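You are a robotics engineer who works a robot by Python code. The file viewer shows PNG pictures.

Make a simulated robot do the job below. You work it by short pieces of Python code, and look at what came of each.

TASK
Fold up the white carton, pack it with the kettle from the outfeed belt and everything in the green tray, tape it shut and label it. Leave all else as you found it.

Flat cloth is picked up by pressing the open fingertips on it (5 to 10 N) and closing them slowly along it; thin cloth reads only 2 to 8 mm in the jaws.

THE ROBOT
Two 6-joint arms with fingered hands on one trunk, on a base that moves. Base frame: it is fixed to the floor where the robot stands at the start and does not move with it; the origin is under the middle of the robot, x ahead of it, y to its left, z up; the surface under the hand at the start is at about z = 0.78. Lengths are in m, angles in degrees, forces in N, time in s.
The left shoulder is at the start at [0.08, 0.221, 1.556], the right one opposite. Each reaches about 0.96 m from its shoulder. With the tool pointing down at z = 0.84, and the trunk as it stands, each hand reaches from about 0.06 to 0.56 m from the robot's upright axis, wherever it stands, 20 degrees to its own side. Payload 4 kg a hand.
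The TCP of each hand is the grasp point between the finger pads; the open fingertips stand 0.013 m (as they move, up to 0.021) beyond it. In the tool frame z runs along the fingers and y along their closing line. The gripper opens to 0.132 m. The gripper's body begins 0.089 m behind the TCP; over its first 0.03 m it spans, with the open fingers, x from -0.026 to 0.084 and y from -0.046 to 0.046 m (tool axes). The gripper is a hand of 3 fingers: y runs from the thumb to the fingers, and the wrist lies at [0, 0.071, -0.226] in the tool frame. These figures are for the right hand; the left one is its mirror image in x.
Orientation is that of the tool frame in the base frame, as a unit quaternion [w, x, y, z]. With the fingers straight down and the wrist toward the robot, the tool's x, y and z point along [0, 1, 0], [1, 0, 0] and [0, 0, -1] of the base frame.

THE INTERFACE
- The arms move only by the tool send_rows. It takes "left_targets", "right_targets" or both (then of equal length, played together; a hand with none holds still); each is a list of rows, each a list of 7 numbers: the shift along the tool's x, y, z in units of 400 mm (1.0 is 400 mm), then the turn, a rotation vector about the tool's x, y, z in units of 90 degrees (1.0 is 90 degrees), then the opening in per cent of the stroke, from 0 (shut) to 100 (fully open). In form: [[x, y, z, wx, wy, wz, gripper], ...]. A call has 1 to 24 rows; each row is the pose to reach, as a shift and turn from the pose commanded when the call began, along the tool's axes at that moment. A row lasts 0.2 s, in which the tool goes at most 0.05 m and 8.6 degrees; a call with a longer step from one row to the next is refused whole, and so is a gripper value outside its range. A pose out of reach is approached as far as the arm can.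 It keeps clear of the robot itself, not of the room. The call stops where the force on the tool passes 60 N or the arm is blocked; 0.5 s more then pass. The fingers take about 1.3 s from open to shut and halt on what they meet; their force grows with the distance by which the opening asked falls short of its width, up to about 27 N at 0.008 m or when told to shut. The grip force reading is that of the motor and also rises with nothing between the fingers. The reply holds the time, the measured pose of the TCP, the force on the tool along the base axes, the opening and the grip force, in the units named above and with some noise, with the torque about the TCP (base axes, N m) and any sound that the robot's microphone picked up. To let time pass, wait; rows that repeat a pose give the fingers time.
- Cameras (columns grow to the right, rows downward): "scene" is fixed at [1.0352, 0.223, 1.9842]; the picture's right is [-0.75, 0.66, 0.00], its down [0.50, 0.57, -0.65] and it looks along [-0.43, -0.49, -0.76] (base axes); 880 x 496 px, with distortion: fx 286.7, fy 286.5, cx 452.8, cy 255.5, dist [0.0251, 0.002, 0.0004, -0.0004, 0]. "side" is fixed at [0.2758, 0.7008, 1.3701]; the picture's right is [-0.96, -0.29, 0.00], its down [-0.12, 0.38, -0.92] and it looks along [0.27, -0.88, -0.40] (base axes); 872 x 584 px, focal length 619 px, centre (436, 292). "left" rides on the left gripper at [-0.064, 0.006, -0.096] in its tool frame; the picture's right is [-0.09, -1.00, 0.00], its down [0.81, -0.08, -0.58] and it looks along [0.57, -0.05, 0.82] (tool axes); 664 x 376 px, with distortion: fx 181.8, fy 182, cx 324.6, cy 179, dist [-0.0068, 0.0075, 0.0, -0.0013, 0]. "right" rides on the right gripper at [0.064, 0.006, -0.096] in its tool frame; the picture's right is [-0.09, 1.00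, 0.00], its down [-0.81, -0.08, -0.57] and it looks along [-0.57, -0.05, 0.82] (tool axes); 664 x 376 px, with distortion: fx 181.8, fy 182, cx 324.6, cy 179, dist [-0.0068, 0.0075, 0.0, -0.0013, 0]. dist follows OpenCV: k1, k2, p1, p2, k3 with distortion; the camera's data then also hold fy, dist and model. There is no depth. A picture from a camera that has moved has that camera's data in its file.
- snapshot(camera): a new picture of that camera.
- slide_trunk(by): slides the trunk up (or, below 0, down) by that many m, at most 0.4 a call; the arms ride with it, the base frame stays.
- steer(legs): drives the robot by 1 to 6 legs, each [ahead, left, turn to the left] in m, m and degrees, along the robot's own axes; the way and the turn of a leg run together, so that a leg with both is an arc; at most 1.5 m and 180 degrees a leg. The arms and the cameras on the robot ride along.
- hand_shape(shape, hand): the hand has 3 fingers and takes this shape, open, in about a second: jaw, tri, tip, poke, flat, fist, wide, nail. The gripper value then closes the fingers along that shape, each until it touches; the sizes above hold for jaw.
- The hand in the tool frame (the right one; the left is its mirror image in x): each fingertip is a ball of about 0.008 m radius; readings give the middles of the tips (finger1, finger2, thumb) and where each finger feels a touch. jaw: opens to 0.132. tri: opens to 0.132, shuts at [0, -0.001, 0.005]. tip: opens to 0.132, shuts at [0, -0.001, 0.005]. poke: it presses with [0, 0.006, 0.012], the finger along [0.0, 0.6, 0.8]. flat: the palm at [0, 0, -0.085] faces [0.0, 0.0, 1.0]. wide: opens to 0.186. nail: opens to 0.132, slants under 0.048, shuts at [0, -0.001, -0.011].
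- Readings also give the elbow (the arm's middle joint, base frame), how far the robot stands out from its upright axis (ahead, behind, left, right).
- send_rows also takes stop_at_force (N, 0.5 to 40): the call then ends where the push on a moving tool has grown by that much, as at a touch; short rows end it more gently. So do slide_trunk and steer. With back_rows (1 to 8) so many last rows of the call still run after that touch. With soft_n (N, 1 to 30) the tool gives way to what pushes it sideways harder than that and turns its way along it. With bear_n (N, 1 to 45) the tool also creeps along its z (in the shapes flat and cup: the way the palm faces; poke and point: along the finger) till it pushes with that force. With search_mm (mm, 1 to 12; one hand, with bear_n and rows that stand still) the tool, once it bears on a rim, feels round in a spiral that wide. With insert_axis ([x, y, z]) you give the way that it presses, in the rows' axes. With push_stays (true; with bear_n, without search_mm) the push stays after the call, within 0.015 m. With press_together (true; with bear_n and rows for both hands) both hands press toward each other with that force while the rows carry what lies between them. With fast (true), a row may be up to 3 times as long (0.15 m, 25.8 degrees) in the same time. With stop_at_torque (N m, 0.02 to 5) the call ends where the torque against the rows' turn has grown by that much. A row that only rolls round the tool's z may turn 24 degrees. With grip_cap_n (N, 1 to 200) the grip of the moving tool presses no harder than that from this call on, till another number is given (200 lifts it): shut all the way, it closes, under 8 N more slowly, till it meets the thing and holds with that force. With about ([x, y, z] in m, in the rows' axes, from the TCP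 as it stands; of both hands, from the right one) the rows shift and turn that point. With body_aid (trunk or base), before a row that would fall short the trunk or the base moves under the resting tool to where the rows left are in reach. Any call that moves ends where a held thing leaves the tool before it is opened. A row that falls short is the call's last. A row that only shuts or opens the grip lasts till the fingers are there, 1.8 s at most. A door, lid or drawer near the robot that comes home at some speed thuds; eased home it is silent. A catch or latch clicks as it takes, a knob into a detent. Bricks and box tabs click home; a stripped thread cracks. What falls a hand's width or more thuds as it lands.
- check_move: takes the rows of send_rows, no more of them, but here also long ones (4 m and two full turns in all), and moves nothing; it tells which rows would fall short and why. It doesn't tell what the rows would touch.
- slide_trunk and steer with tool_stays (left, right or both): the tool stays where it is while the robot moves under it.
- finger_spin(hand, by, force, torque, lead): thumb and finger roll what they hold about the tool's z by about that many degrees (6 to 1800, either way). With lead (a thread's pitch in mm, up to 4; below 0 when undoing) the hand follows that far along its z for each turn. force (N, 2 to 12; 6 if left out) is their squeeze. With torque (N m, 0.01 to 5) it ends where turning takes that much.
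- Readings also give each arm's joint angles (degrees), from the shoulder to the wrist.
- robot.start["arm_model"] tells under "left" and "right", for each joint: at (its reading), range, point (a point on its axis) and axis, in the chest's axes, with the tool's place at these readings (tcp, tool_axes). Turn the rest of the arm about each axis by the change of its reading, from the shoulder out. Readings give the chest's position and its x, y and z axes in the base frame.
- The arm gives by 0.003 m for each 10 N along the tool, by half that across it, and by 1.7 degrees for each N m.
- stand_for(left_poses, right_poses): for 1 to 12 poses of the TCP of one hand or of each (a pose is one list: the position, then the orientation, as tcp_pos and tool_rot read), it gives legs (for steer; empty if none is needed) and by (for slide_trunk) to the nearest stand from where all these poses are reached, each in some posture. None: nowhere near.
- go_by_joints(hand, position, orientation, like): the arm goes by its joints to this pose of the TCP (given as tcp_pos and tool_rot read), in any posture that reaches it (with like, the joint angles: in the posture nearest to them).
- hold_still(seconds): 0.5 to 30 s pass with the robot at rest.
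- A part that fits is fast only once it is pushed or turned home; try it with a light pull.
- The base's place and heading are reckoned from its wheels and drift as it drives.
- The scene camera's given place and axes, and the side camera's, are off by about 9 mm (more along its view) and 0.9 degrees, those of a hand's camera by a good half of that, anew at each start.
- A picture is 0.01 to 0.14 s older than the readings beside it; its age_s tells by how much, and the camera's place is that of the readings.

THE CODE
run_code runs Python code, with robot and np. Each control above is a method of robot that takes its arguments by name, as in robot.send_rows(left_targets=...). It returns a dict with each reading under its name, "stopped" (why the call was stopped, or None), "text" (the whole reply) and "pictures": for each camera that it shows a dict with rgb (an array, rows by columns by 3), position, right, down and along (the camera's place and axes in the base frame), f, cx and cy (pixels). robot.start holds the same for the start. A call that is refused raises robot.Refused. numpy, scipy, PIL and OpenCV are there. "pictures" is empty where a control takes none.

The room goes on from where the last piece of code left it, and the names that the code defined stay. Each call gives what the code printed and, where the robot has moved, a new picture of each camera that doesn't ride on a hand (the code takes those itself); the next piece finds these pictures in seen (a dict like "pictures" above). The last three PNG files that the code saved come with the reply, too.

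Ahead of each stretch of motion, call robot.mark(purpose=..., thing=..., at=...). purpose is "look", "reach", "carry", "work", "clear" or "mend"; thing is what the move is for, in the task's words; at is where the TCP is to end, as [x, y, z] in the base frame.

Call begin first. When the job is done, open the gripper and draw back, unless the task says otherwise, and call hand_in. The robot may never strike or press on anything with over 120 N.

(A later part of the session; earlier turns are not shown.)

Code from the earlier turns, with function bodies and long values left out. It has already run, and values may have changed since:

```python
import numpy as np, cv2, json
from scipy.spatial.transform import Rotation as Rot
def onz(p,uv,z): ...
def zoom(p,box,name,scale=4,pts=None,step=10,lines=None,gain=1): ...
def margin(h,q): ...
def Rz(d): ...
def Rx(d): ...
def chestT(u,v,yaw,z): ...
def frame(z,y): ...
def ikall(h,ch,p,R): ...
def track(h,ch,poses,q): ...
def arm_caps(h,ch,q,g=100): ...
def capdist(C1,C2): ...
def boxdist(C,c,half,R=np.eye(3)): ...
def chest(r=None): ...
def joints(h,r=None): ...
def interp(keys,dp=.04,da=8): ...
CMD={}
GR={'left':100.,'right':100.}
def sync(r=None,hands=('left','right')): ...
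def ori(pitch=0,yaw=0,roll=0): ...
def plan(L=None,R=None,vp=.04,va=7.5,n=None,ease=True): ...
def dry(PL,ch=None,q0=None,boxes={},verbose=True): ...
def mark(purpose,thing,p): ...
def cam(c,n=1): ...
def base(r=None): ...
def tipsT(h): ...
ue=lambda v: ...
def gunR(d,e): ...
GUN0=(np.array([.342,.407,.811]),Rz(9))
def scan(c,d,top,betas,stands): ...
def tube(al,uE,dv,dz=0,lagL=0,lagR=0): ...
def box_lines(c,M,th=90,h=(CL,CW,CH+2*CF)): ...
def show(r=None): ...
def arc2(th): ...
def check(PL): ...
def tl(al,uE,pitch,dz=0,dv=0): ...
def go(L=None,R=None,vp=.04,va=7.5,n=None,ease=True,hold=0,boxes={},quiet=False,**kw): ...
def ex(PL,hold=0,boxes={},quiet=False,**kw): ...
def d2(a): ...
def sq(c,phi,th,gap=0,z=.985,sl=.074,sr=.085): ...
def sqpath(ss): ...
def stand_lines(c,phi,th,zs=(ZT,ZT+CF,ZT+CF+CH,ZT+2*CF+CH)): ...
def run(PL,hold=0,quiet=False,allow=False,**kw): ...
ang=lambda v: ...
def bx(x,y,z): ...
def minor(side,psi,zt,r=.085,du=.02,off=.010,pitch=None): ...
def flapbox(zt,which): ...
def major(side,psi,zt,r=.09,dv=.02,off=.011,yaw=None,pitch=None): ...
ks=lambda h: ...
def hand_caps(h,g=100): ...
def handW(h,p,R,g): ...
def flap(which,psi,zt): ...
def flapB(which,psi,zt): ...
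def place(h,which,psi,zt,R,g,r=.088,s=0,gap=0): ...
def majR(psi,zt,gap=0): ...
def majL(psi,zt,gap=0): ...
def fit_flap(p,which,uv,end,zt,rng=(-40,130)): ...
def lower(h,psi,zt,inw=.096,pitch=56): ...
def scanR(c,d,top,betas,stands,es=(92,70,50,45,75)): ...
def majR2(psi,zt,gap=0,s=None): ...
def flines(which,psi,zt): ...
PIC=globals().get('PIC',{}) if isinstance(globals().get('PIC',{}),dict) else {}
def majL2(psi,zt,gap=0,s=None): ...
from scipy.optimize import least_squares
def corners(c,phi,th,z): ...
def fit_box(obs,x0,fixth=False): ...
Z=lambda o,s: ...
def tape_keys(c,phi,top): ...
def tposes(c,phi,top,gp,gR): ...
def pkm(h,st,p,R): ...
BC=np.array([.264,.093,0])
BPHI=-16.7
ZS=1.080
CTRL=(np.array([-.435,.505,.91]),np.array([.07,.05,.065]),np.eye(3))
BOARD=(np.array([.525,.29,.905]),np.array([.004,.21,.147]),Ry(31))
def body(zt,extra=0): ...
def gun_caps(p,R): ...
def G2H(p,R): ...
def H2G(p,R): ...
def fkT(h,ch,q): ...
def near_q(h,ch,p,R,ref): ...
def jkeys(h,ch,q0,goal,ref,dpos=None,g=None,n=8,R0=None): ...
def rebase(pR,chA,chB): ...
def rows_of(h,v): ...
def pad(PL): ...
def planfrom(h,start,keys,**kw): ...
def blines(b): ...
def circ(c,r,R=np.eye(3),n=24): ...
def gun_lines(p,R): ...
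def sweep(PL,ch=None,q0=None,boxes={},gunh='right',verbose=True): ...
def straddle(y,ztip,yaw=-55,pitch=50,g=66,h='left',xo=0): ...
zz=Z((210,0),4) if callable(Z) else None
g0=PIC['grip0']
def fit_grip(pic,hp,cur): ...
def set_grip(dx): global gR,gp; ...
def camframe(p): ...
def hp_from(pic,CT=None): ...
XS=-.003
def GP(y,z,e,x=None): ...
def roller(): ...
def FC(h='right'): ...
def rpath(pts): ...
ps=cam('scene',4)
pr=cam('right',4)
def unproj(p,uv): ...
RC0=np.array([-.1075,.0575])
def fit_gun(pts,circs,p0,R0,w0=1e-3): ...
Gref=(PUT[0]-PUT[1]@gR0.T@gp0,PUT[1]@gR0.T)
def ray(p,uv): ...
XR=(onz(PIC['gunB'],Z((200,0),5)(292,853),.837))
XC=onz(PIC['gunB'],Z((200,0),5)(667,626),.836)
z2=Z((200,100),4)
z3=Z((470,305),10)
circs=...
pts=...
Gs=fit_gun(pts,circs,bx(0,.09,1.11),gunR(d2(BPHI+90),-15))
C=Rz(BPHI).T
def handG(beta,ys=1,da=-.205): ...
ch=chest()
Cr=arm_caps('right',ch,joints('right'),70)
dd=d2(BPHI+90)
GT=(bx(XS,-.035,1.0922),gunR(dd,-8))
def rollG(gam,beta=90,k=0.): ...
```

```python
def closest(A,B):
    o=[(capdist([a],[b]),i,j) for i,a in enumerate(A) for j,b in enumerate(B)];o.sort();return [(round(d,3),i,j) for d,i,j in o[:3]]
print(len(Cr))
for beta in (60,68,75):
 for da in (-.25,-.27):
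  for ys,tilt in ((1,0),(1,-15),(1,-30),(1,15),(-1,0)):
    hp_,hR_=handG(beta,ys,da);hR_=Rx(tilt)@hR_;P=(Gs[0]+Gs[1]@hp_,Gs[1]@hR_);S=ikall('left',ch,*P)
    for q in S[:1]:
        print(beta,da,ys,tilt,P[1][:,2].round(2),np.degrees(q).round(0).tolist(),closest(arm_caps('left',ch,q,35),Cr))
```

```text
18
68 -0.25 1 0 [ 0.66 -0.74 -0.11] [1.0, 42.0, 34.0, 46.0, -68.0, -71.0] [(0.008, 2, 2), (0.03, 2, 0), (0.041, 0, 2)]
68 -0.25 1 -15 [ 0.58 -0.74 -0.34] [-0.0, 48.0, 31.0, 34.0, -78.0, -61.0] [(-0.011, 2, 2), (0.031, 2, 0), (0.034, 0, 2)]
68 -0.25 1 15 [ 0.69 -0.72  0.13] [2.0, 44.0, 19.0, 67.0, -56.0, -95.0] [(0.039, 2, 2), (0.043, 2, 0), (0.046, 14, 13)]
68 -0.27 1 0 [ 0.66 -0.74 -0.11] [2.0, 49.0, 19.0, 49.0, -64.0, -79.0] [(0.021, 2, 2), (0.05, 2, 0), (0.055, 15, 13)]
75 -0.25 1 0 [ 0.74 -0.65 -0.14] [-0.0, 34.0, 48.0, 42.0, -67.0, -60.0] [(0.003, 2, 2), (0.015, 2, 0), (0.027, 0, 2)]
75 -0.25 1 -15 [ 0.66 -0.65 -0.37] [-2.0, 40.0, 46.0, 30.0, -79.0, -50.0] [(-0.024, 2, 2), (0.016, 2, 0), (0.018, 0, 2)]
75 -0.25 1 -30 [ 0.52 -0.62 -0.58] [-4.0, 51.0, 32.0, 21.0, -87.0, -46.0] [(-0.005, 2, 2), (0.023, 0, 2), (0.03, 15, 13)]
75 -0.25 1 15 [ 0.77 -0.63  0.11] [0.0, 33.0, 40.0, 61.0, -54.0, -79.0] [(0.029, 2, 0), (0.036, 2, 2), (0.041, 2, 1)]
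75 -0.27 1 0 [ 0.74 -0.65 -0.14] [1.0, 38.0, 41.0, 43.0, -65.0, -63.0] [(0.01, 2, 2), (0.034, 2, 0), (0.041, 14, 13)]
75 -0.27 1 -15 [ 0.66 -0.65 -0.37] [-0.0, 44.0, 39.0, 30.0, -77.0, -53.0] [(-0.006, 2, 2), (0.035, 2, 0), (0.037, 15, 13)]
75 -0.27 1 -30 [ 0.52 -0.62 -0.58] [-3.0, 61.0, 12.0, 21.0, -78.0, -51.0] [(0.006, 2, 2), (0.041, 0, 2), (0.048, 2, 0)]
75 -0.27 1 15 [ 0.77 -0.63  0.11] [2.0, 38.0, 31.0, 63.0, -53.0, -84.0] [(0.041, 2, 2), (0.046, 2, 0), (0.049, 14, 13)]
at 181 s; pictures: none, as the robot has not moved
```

```python
hp_,hR_=handG(71,1,-.255);hR_=Rx(10)@hR_;PH=(Gs[0]+Gs[1]@hp_+[0,0,.001],Gs[1]@hR_);print(PH[0],PH[1].round(2))
preH=(PH[0]-PH[1][:,2]*.05,PH[1],40)
Lk=[((.22,.60,1.20),ori(12,-25,25),45),(PH[0]-PH[1][:,2]*.12+[0,0,.02],PH[1],40),preH]
PL=plan(L=Lk);dry(PL,boxes=dict(body=body(ZS),board=BOARD,ctrl=CTRL));t=check(PL);print(t[:120])
Q=track('left',ch,[(p,R) for p,R,g in PL['left']],joints('left'))[0];print(min(capdist(arm_caps('left',ch,q,40),gun_caps(*Gs)) for q in Q))
if t.startswith('every'):
    mark('mend','tape gun',PH[0]);r=run(PL)
    ps=cam('scene',2);pl=cam('left',3);pr=cam('right',2)
    zoom(pl,(0,0,664,376),'b.png',2,step=0,lines=gun_lines(*Gs),pts=[PH[0]]);zoom(ps,(440,290,640,450),'a.png',6,step=0,lines=gun_lines(*Gs));zoom(pr,(0,0,664,376),'c.png',1.5,step=0,lines=gun_lines(*Gs))
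```

```text
[0.363 0.392 1.086] [[ 0.69  0.07  0.72]
 [ 0.71  0.13 -0.69]
 [-0.14  0.99  0.04]]
left n 14 err 0.0000 margin [ 82.  79.  34. 110.  25.  95.] min|j6| 66 step 10 end [  6.  31.  47.  54. -66. -77.]
  arms 0.042@13 {'table_l': (0.24, 13), 'body_l': (0.149, 13), 'board_l': (0.23, 13), 'ctrl_l': (0.185, 5)}
every row is in reach
left fingertips at the last pose, as now bent (base frame): [[0.793, 0.147, 1.13], [0.815, 0.157, 
0.025259208265502178
left [0.326 0.425 1.084] z [ 0.73 -0.69  0.04] y [0.07 0.13 0.99] F [ 0.  -0.5 -0.3]  T [-0.04 -0.03  0.01] w 0.0533 gf 0.0 q [  6.  30.  49.  54. -66. -76.]
right [0.315 0.302 1.15 ] z [ 0.94 -0.35  0.01] y [-0.03 -0.05  1.  ] F [-0.3 -0.9 -3.3]  T [0.02 0.01 0.04] w 0.0785 gf 0.1 q [-35.  24.  71. -47. -75.  74.]
t 184.7 ['right_touch: [-, -, [-0.0007, -0.0463, 0.0031]]']
at 185 s; pictures: scene, side, b.png, a.png, c.png
```

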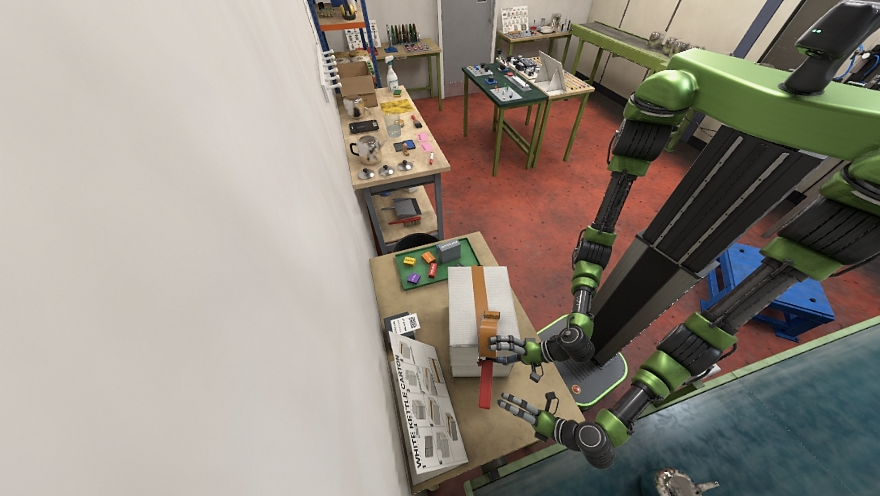

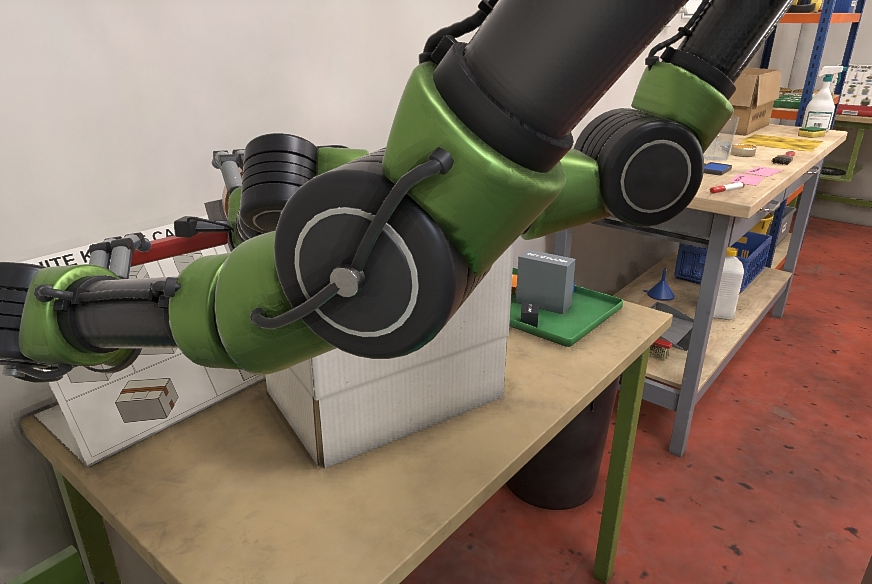

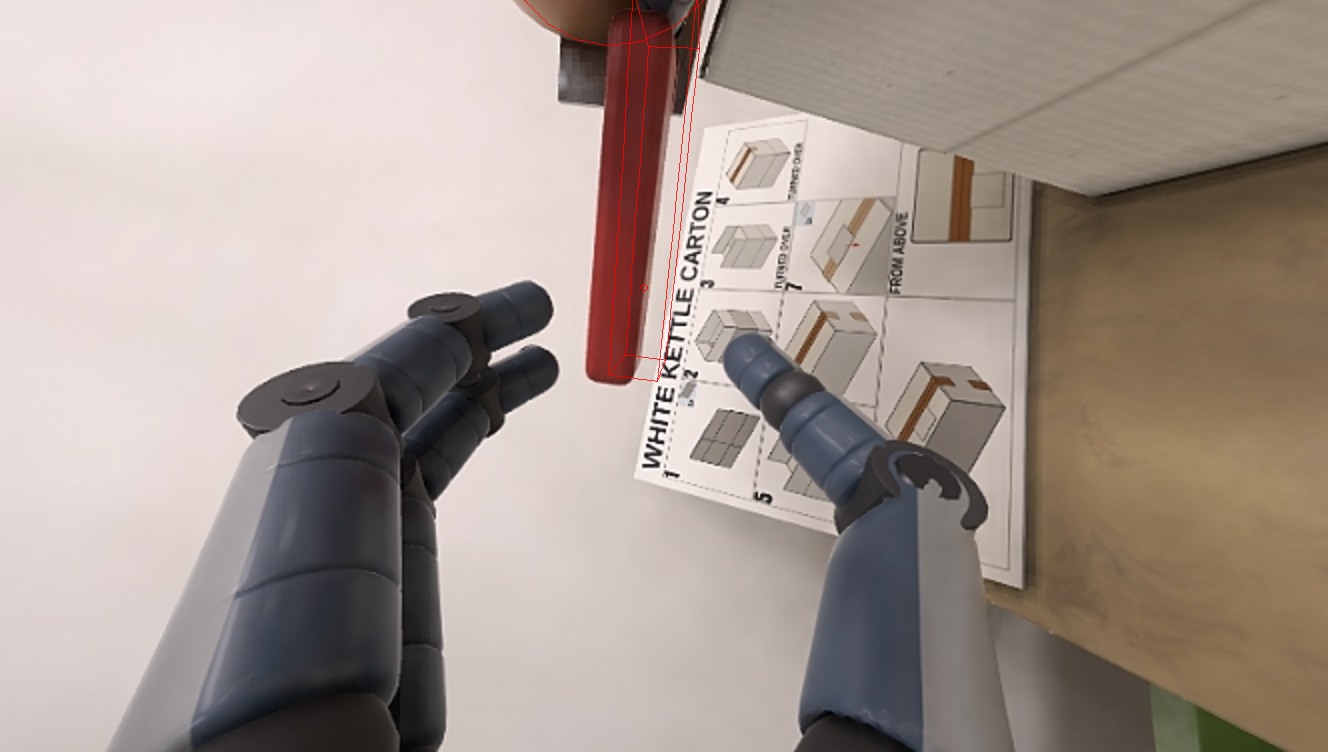

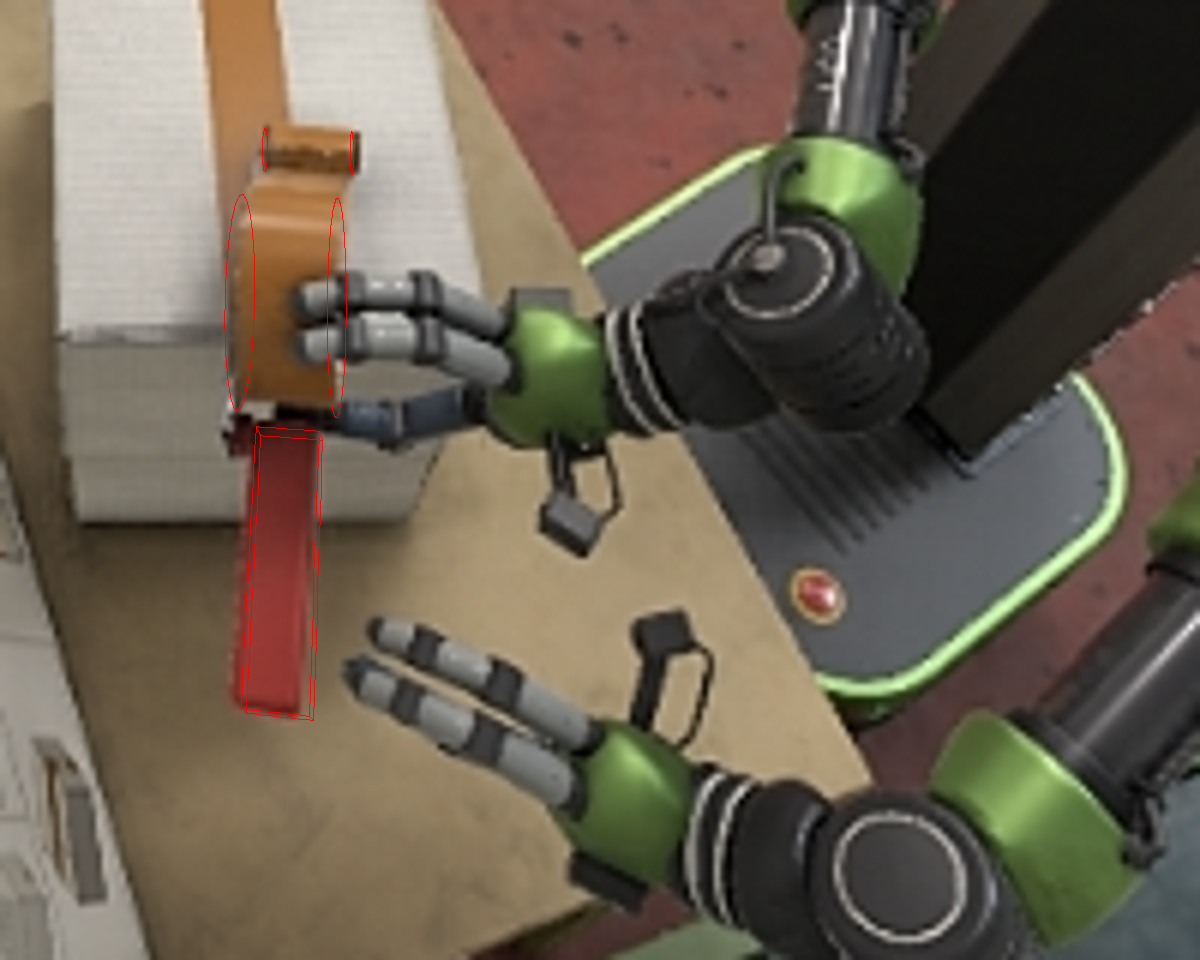

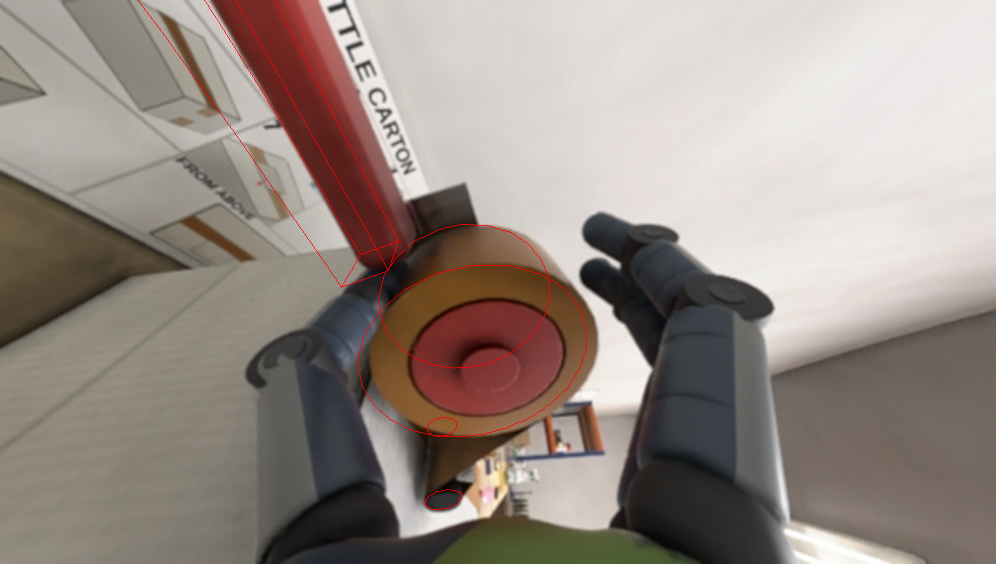

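```python
PH2=(PH[0]+[0,0,.0105]+d2(BPHI)*.004,PH[1])
PL={'left':[(preH[0]+[0,0,.006]+PH[1][:,2]*.008,PH[1],40),(PH2[0]-PH[1][:,2]*.025,PH[1],40),(PH2[0]-PH[1][:,2]*.008,PH[1],40),(*PH2,38),(*PH2,22),(*PH2,5),(*PH2,5)]}
r=ex(PL)
ps=cam('scene',2);pl=cam('left',3);pr=cam('right',2)
zoom(pl,(0,0,664,376),'b.png',2,step=0);zoom(ps,(440,290,640,450),'a.png',6,step=0);zoom(pr,(0,0,664,376),'c.png',1.5,step=0)
```

```text
left n 7 err 0.0002 margin [102.  86.  35. 109.  49.  95.] min|j6| 61 step 4 end [  1.  38.  37.  55. -61. -77.]
  arms 0.018@3 {'table_l': (0.247, 0)}
left [0.367 0.389 1.096] z [ 0.72 -0.69  0.04] y [0.07 0.13 0.99] F [ 0.  -0.5 -0.5] Fm [-0.06 -0.33 -0.1 ] T [ 0.01  0.04 -0.01] w 0.0257 gf 27.2 q [  1.  36.  40.  55. -61. -75.]
right [0.315 0.302 1.15 ] z [ 0.94 -0.35  0.01] y [-0.03 -0.05  1.  ] F [ 0.1  1.3 -1.2] Fm [-0.13  0.77 -2.18] T [0.07 0.04 0.  ] w 0.08 gf 0.1 q [-35.  24.  71. -47. -75.  74.]
t 187.6 ['left_touch: [[-0.0115, 0.0124, 0.0026], [0.0127, 0.012, 0.002], [-0.0004, -0.0096, 0.0016]]', 'right_touch: [-, -, [-0.0004, -0.0455, 0.0034]]']
at 188 s; pictures: scene, side, b.png, a.png, c.png
```

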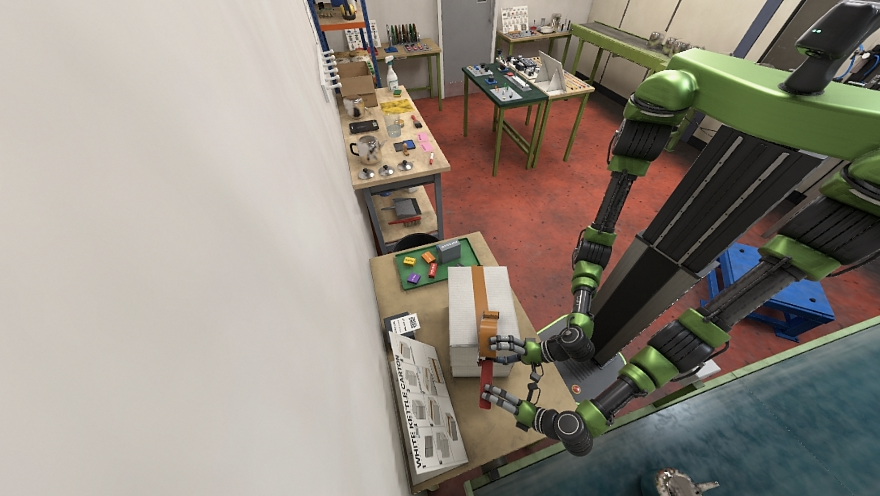

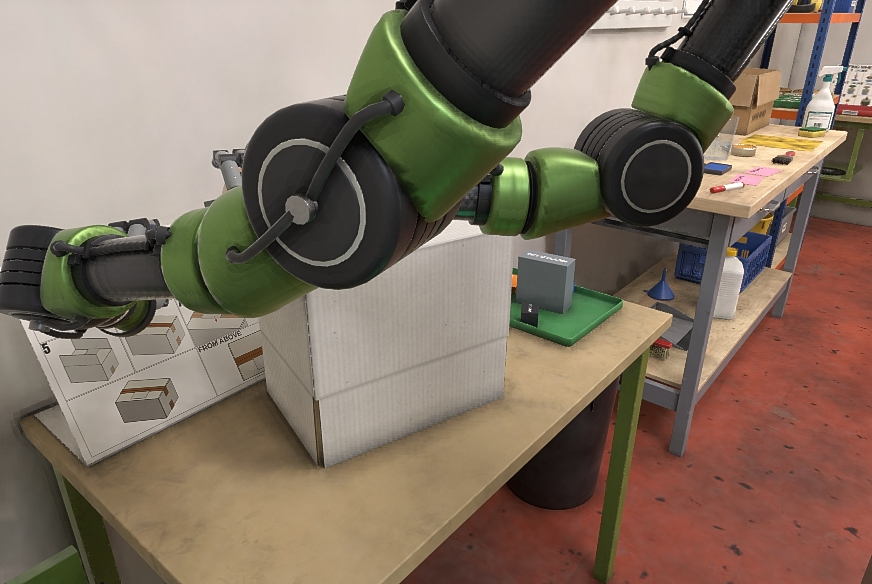

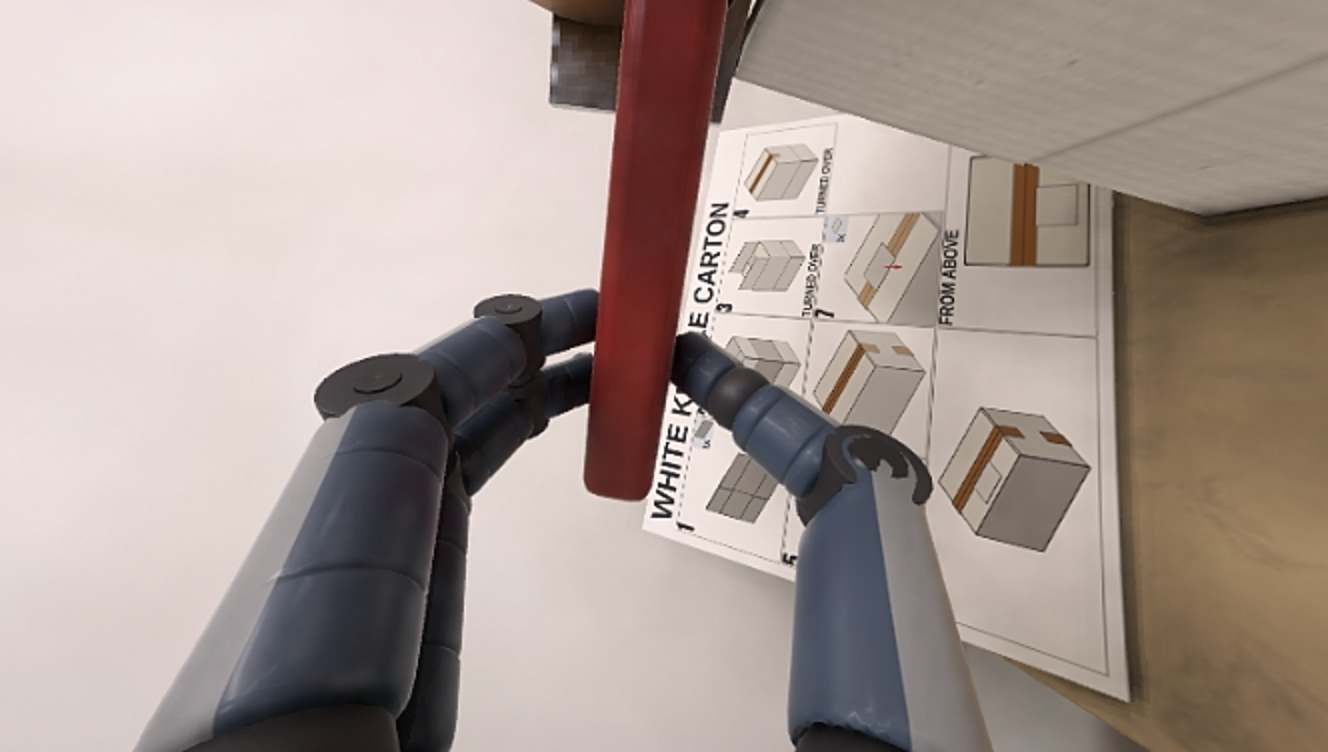

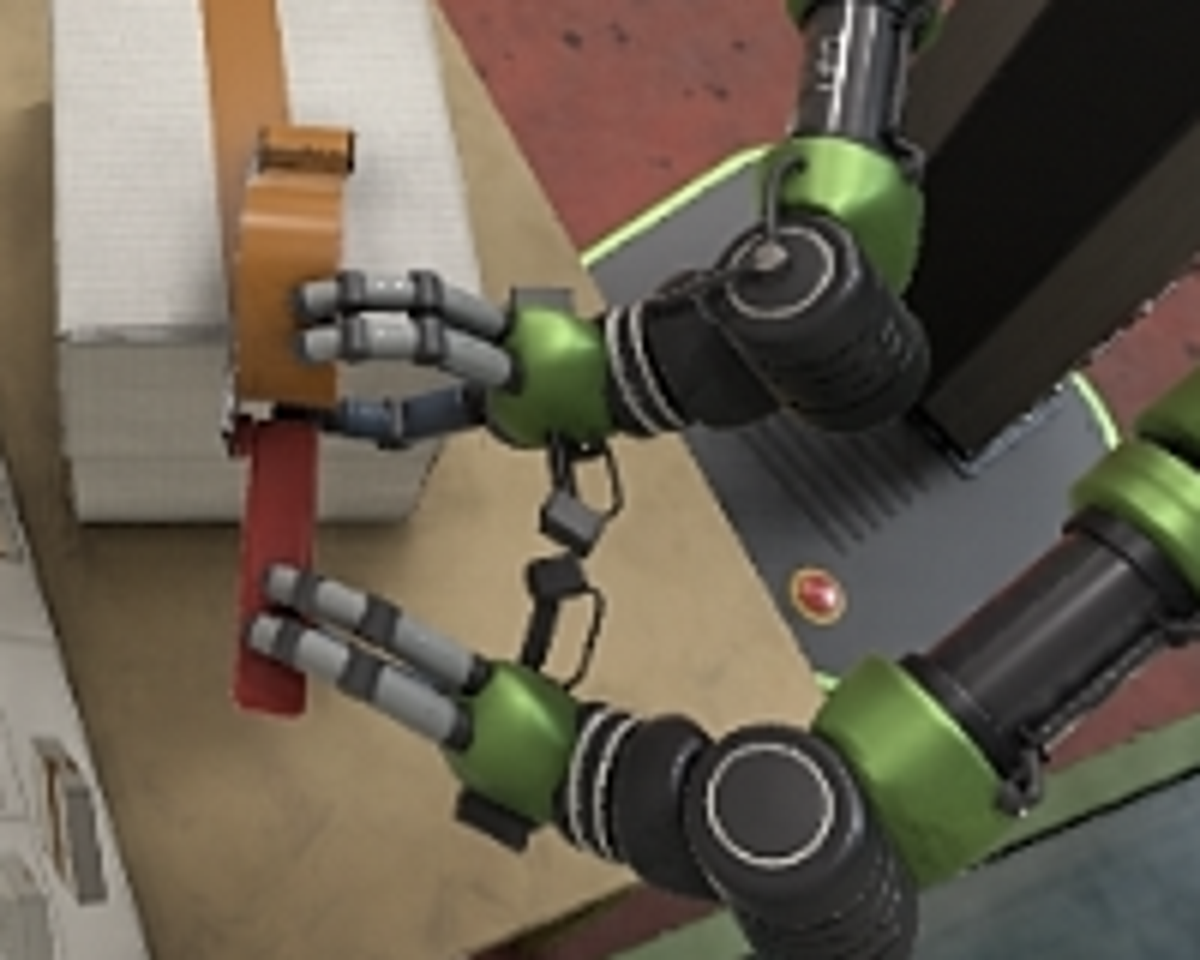

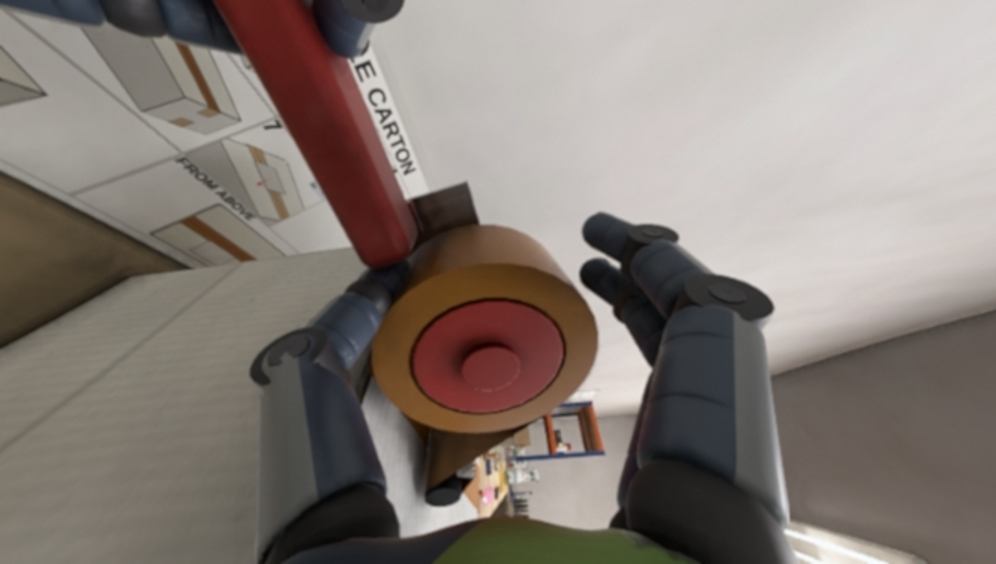

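```python
sync(hands=('right',));GR['right']=60;pR,RR=CMD['right'];zR=RR[:,2]
Ra=ori(42,BPHI+35,0)
def anchor(dz): 
    p=bx(0,-.095,ZS+.05);B=body(ZS)
    for i in range(30):
        e=boxdist(handW('right',p,Ra,3),*B);p=p-[0,0,e]
        if abs(e)<1e-4:break
    return (p+[0,0,dz],Ra,3)
rel=[(pR,RR,72),(pR-zR*.004,RR,84),(pR-zR*.018,RR,88)]
Rk=[(pR-zR*.07,RR,80),(pR-zR*.11+[0,0,.04]-dd*.04,RR,60),(bx(-.10,.03,1.20),ori(20,BPHI+15,0),30),anchor(.03)]
PL={'right':rel+planfrom('right',rel[-1],Rk)}
dry(PL,boxes=dict(body=body(ZS)));t=check(PL);print(t[:120])
Q=track('right',chest(),[(p,R) for p,R,g in PL['right']],joints('right'))[0];print([round(capdist(arm_caps('right',chest(),q,k[2]),gun_caps(Gs[0]+[0,0,.003],Gs[1])),3) for q,k in zip(Q,PL['right'])])
if t.startswith('every'):
    mark('mend','tape gun',anchor(.03)[0]);r=run(PL)
    ps=cam('scene',3);pl=cam('left',3);pr=cam('right',2);pd=cam('side',2)
    zoom(pl,(0,0,664,376),'b.png',2,step=0);zoom(ps,(440,250,600,440),'a.png',6,step=0);zoom(pr,(0,0,664,376),'c.png',1.5,step=0)
```

```text
right n 16 err 0.0001 margin [ 62.  60.  15. 116.   0.  94.] min|j6| 75 step 12 end [  16.    5.  117.    3. -115.  -20.]
  arms -0.001@4 {'table_r': (0.296, 2), 'body_r': (0.03, 15)}
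every row is in reach
right fingertips at the last pose, as now bent (base frame): [[0.59, -0.195, 1.165], [0.589, -0.21
[-0.012, -0.007, 0.002, 0.014, 0.037, 0.053, 0.073, 0.065, 0.064, 0.065, 0.076, 0.075, 0.089, 0.101, 0.115, 0.125]
left [0.365 0.388 1.096] z [ 0.72 -0.69  0.04] y [0.07 0.13 0.99] F [ 1.1 -0.1 -0.3]  T [-0.01  0.01  0.  ] w 0.0243 gf 27.3 q [  1.  36.  40.  55. -61. -76.]
right [0.238 0.004 1.134] z [ 0.7   0.24 -0.67] y [0.63 0.21 0.74] F [ 0.3  0.6 -0.7]  T [-0.01  0.04  0.02] w 0.0036 gf 0.1 q [  16.    4.  118.    3. -115.  -19.]
t 192.7 ['left_touch: [[-0.0113, 0.0106, 0.003], [0.012, 0.0125, 0.0034], [0.0001, -0.0102, 0.0018]]']
at 193 s; pictures: scene, side, b.png, a.png, c.png
```

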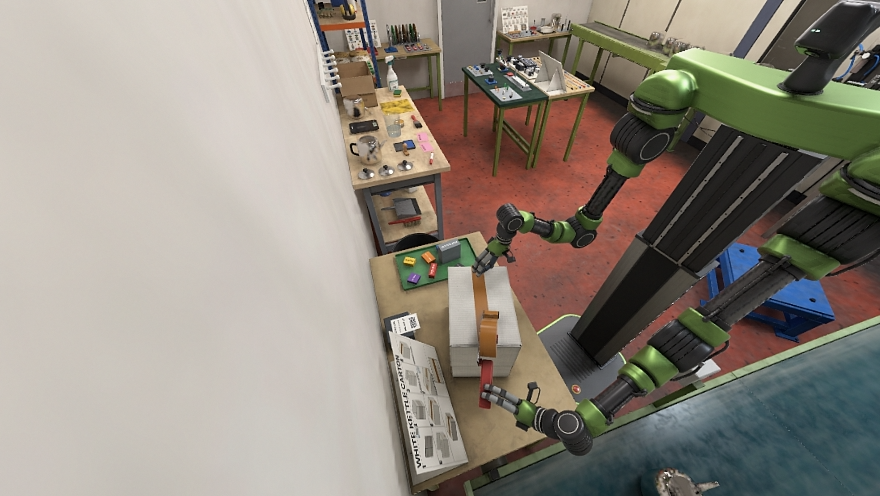

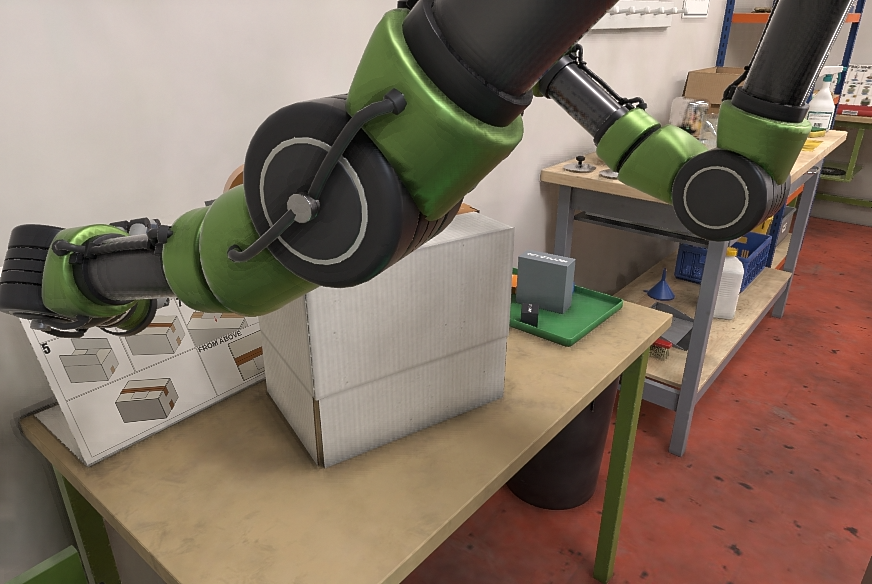

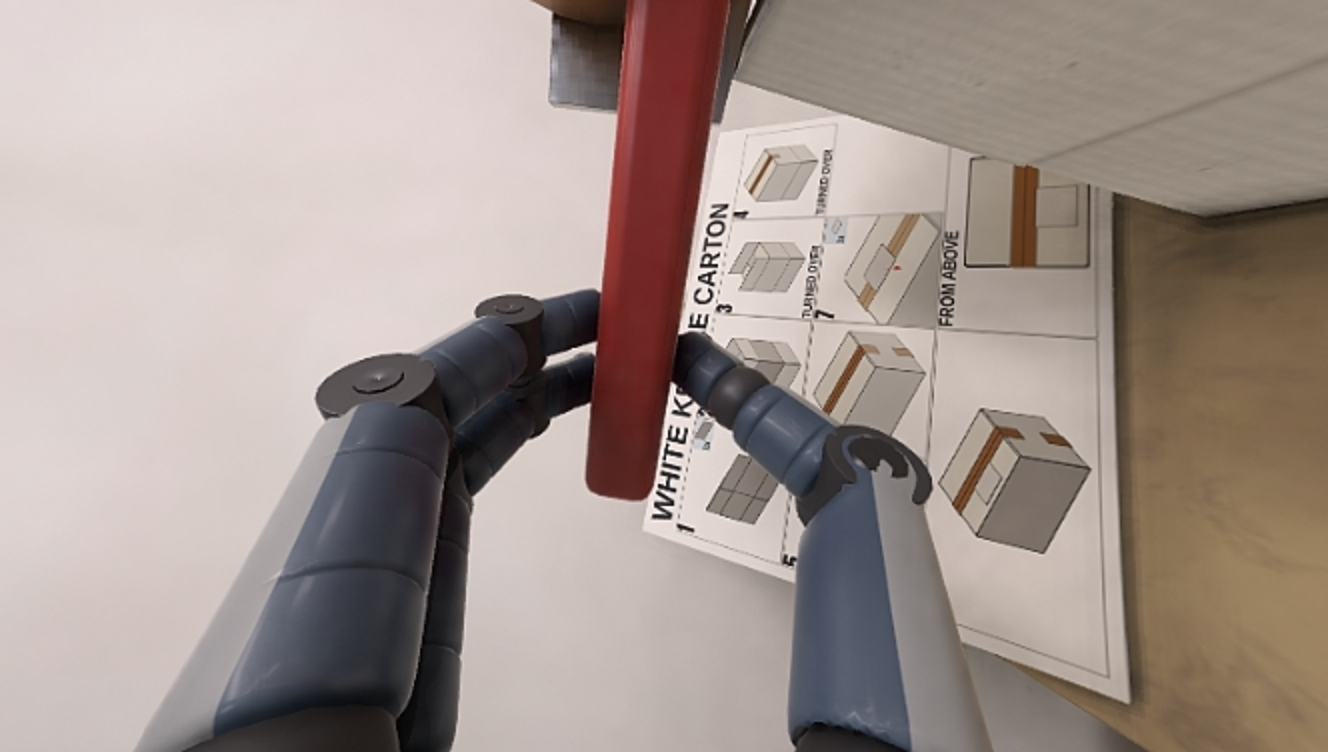

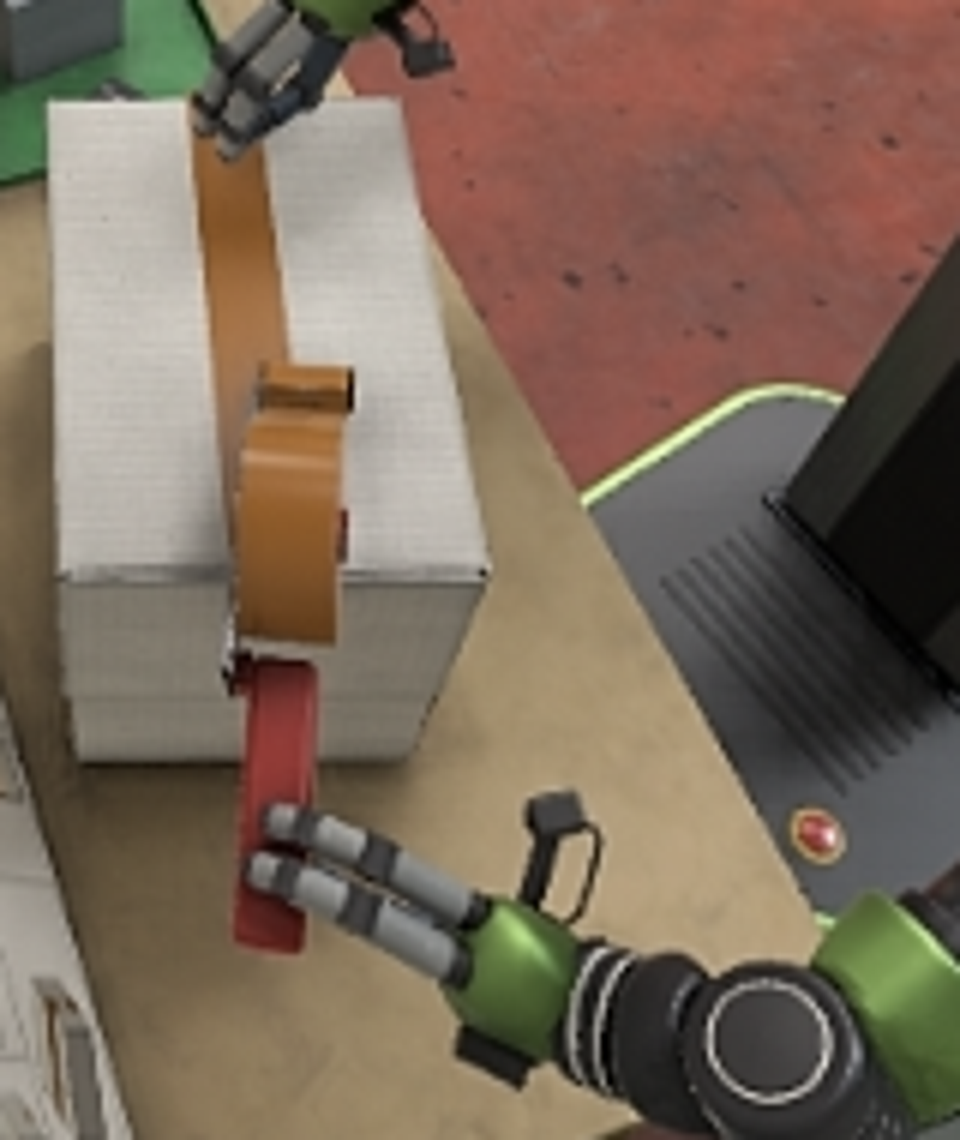

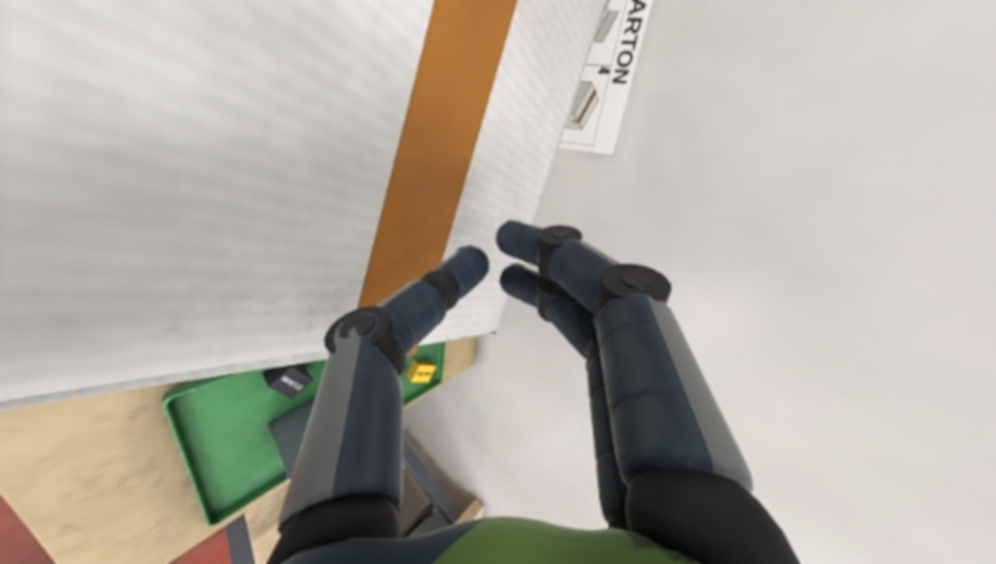

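```python
z4=Z((440,250),6)
pts=[(ps,(-.002,.002,.026),z4(352,388)),(ps,(-.002,.002,-.026),z4(263,386)),(ps,(-.29,.039,0),z4(270,945)),(pl,(-.181,.073,-.027),(548/2,106/2)),(pl,(-.179,.018,-.027),(722/2,122/2)),(pl,(-.29,.03,.014),(618/2,499/2))]
Gc=fit_gun(pts,[],*Gs);print('roller',(C@(Gc[0]-BC)).round(4),'\n',(C@Gc[1]).round(3))
pL,RL=CMD['left'];hpL=Gc[1].T@(pL-Gc[0]);hRL=Gc[1].T@RL;print(hpL)
GT1=(bx(XS,-.028,1.0925),gunR(dd,-4));GT2=(bx(XS,-.033,1.0925),gunR(dd,-8.8))
Gm=(bx(-.02,.035,1.093),Rot.from_matrix([Gc[1],GT1[1]]).mean([.5,.5]).as_matrix())
Lk=[(p+R@hpL,R@hRL) for p,R in (Gm,GT1,GT2)]
PLl=plan(L=Lk,vp=.018,va=3)['left'];PLr=[anchor(.012),anchor(.003),anchor(-.002),anchor(-.004)]
PL=pad({'left':[(pL,RL,5)]*2+PLl,'right':PLr});dry(PL,boxes=dict(body=body(ZS)));print(check(PL)[:100])
for k in Lk: print((C@(k[0]-BC)).round(3),k[1][:,2].round(2))
```

```text
[-0.2  2.2 -0.5  1.9  0.9  1.6  0.4  0.5 -0.8 -1.4  0.2 -0.3]
roller [-0.03   0.065  1.092] 
 [[-0.142  0.163 -0.976]
 [-0.985  0.077  0.156]
 [ 0.1    0.984  0.15 ]]
[-0.252  0.032 -0.003]
left n 11 err 0.0000 margin [ 98.  86.  34. 102.  55.  94.] min|j6| 44 step 7 end [ -9.  21.  56.  62. -44. -69.]
right n 11 err 0.0001 margin [ 91.  69.  31. 161.   4. 152.] min|j6| 109 step 4 end [  16.    3.  114.    3. -109.  -20.]
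  arms 0.252@8 {'table_l': (0.235, 10), 'table_r': (0.297, 3), 'body_l': (0.008, 10), 'body_r': (-0.004, 3)}
every row is in reach
left fingertips at the last pose, as now bent (base frame): [[0.743, 0.034, 1.
[0.004 0.287 1.103] [ 0.77 -0.63  0.1 ]
[-0.     0.225  1.106] [ 0.8  -0.57  0.17]
[-0.     0.221  1.085] [ 0.81 -0.55  0.2 ]
at 193 s; pictures: scene, side
```

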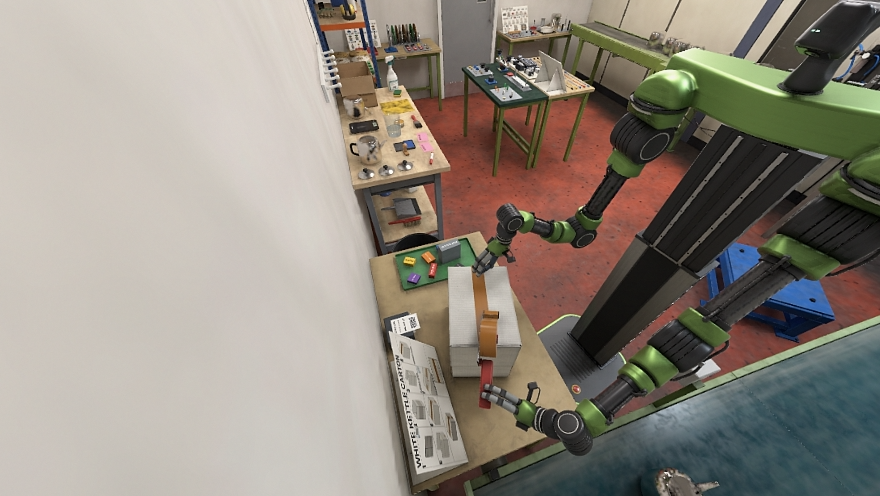

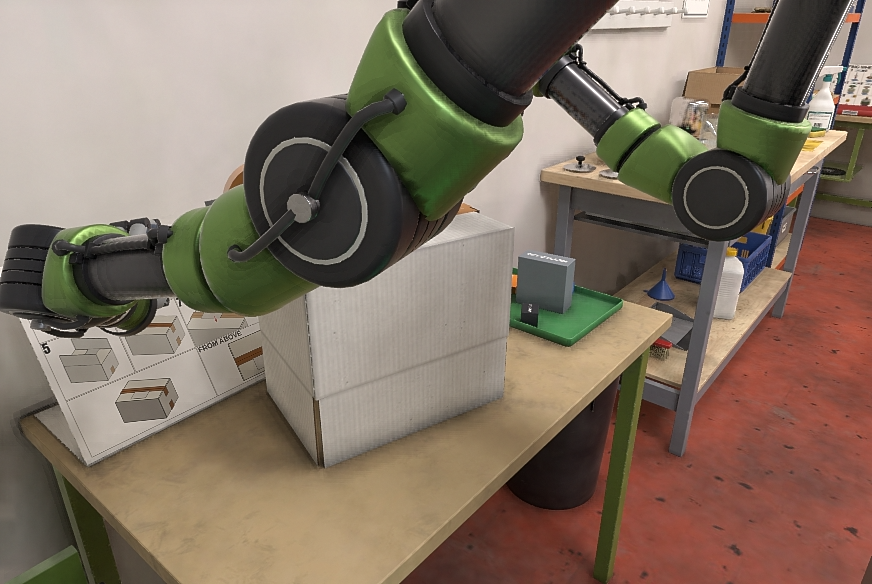

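```python
GT1=(bx(XS,-.015,1.0925),gunR(dd,-4));GT2=(bx(XS,-.02,1.0925),gunR(dd,-8.8))
Lk=[(p+R@hpL,R@hRL) for p,R in (Gm,GT1,GT2)]
PLl=plan(L=Lk,vp=.018,va=3)['left']
PL=pad({'left':[(pL,RL,5)]*2+PLl,'right':PLr})
mark('mend','tape gun',Lk[-1][0]);r=ex(PL,hold=2,boxes=dict(body=body(ZS)))
ps=cam('scene',4);pl=cam('left',3);pr=cam('right',2)
zoom(pl,(0,0,664,376),'b.png',2,step=0,lines=gun_lines(*GT2));zoom(ps,(440,250,580,420),'a.png',7,step=0,lines=gun_lines(*GT2));zoom(pr,(0,0,664,376),'c.png',1.5,step=0,lines=gun_lines(*GT2))
```

```text
left n 10 err 0.0000 margin [ 99.  86.  34. 101.  55.  94.] min|j6| 45 step 7 end [ -8.  22.  55.  63. -45. -71.]
right n 10 err 0.0001 margin [ 91.  69.  31. 161.   4. 152.] min|j6| 109 step 4 end [  16.    3.  114.    3. -109.  -20.]
  arms 0.264@8 {'table_l': (0.235, 9), 'table_r': (0.297, 3), 'body_l': (0.021, 9), 'body_r': (-0.004, 3)}
left [0.329 0.315 1.085] z [ 0.81 -0.55  0.2 ] y [-0.08  0.23  0.97] F [-0.3 -0.2 -1.7] Fm [-0.11 -0.   -2.3 ] T [-0.03  0.02 -0.05] w 0.0235 gf 26.5 q [ -8.  21.  57.  62. -45. -70.]
right [0.239 0.003 1.099] z [ 0.71  0.24 -0.67] y [0.63 0.21 0.74] F [-0.   0.1 -0.6] Fm [ 0.07  0.04 -0.37] T [-0.03 -0.   -0.02] w 0.0036 gf 0.0 q [  16.    2.  114.    3. -109.  -20.]
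t 195.8 ['left_touch: [[-0.0113, 0.0111, 0.0021], [0.0117, 0.0108, 0.0024], [0.0, -0.0104, 0.0035]]']
at 196 s; pictures: scene, side, b.png, a.png, c.png
```

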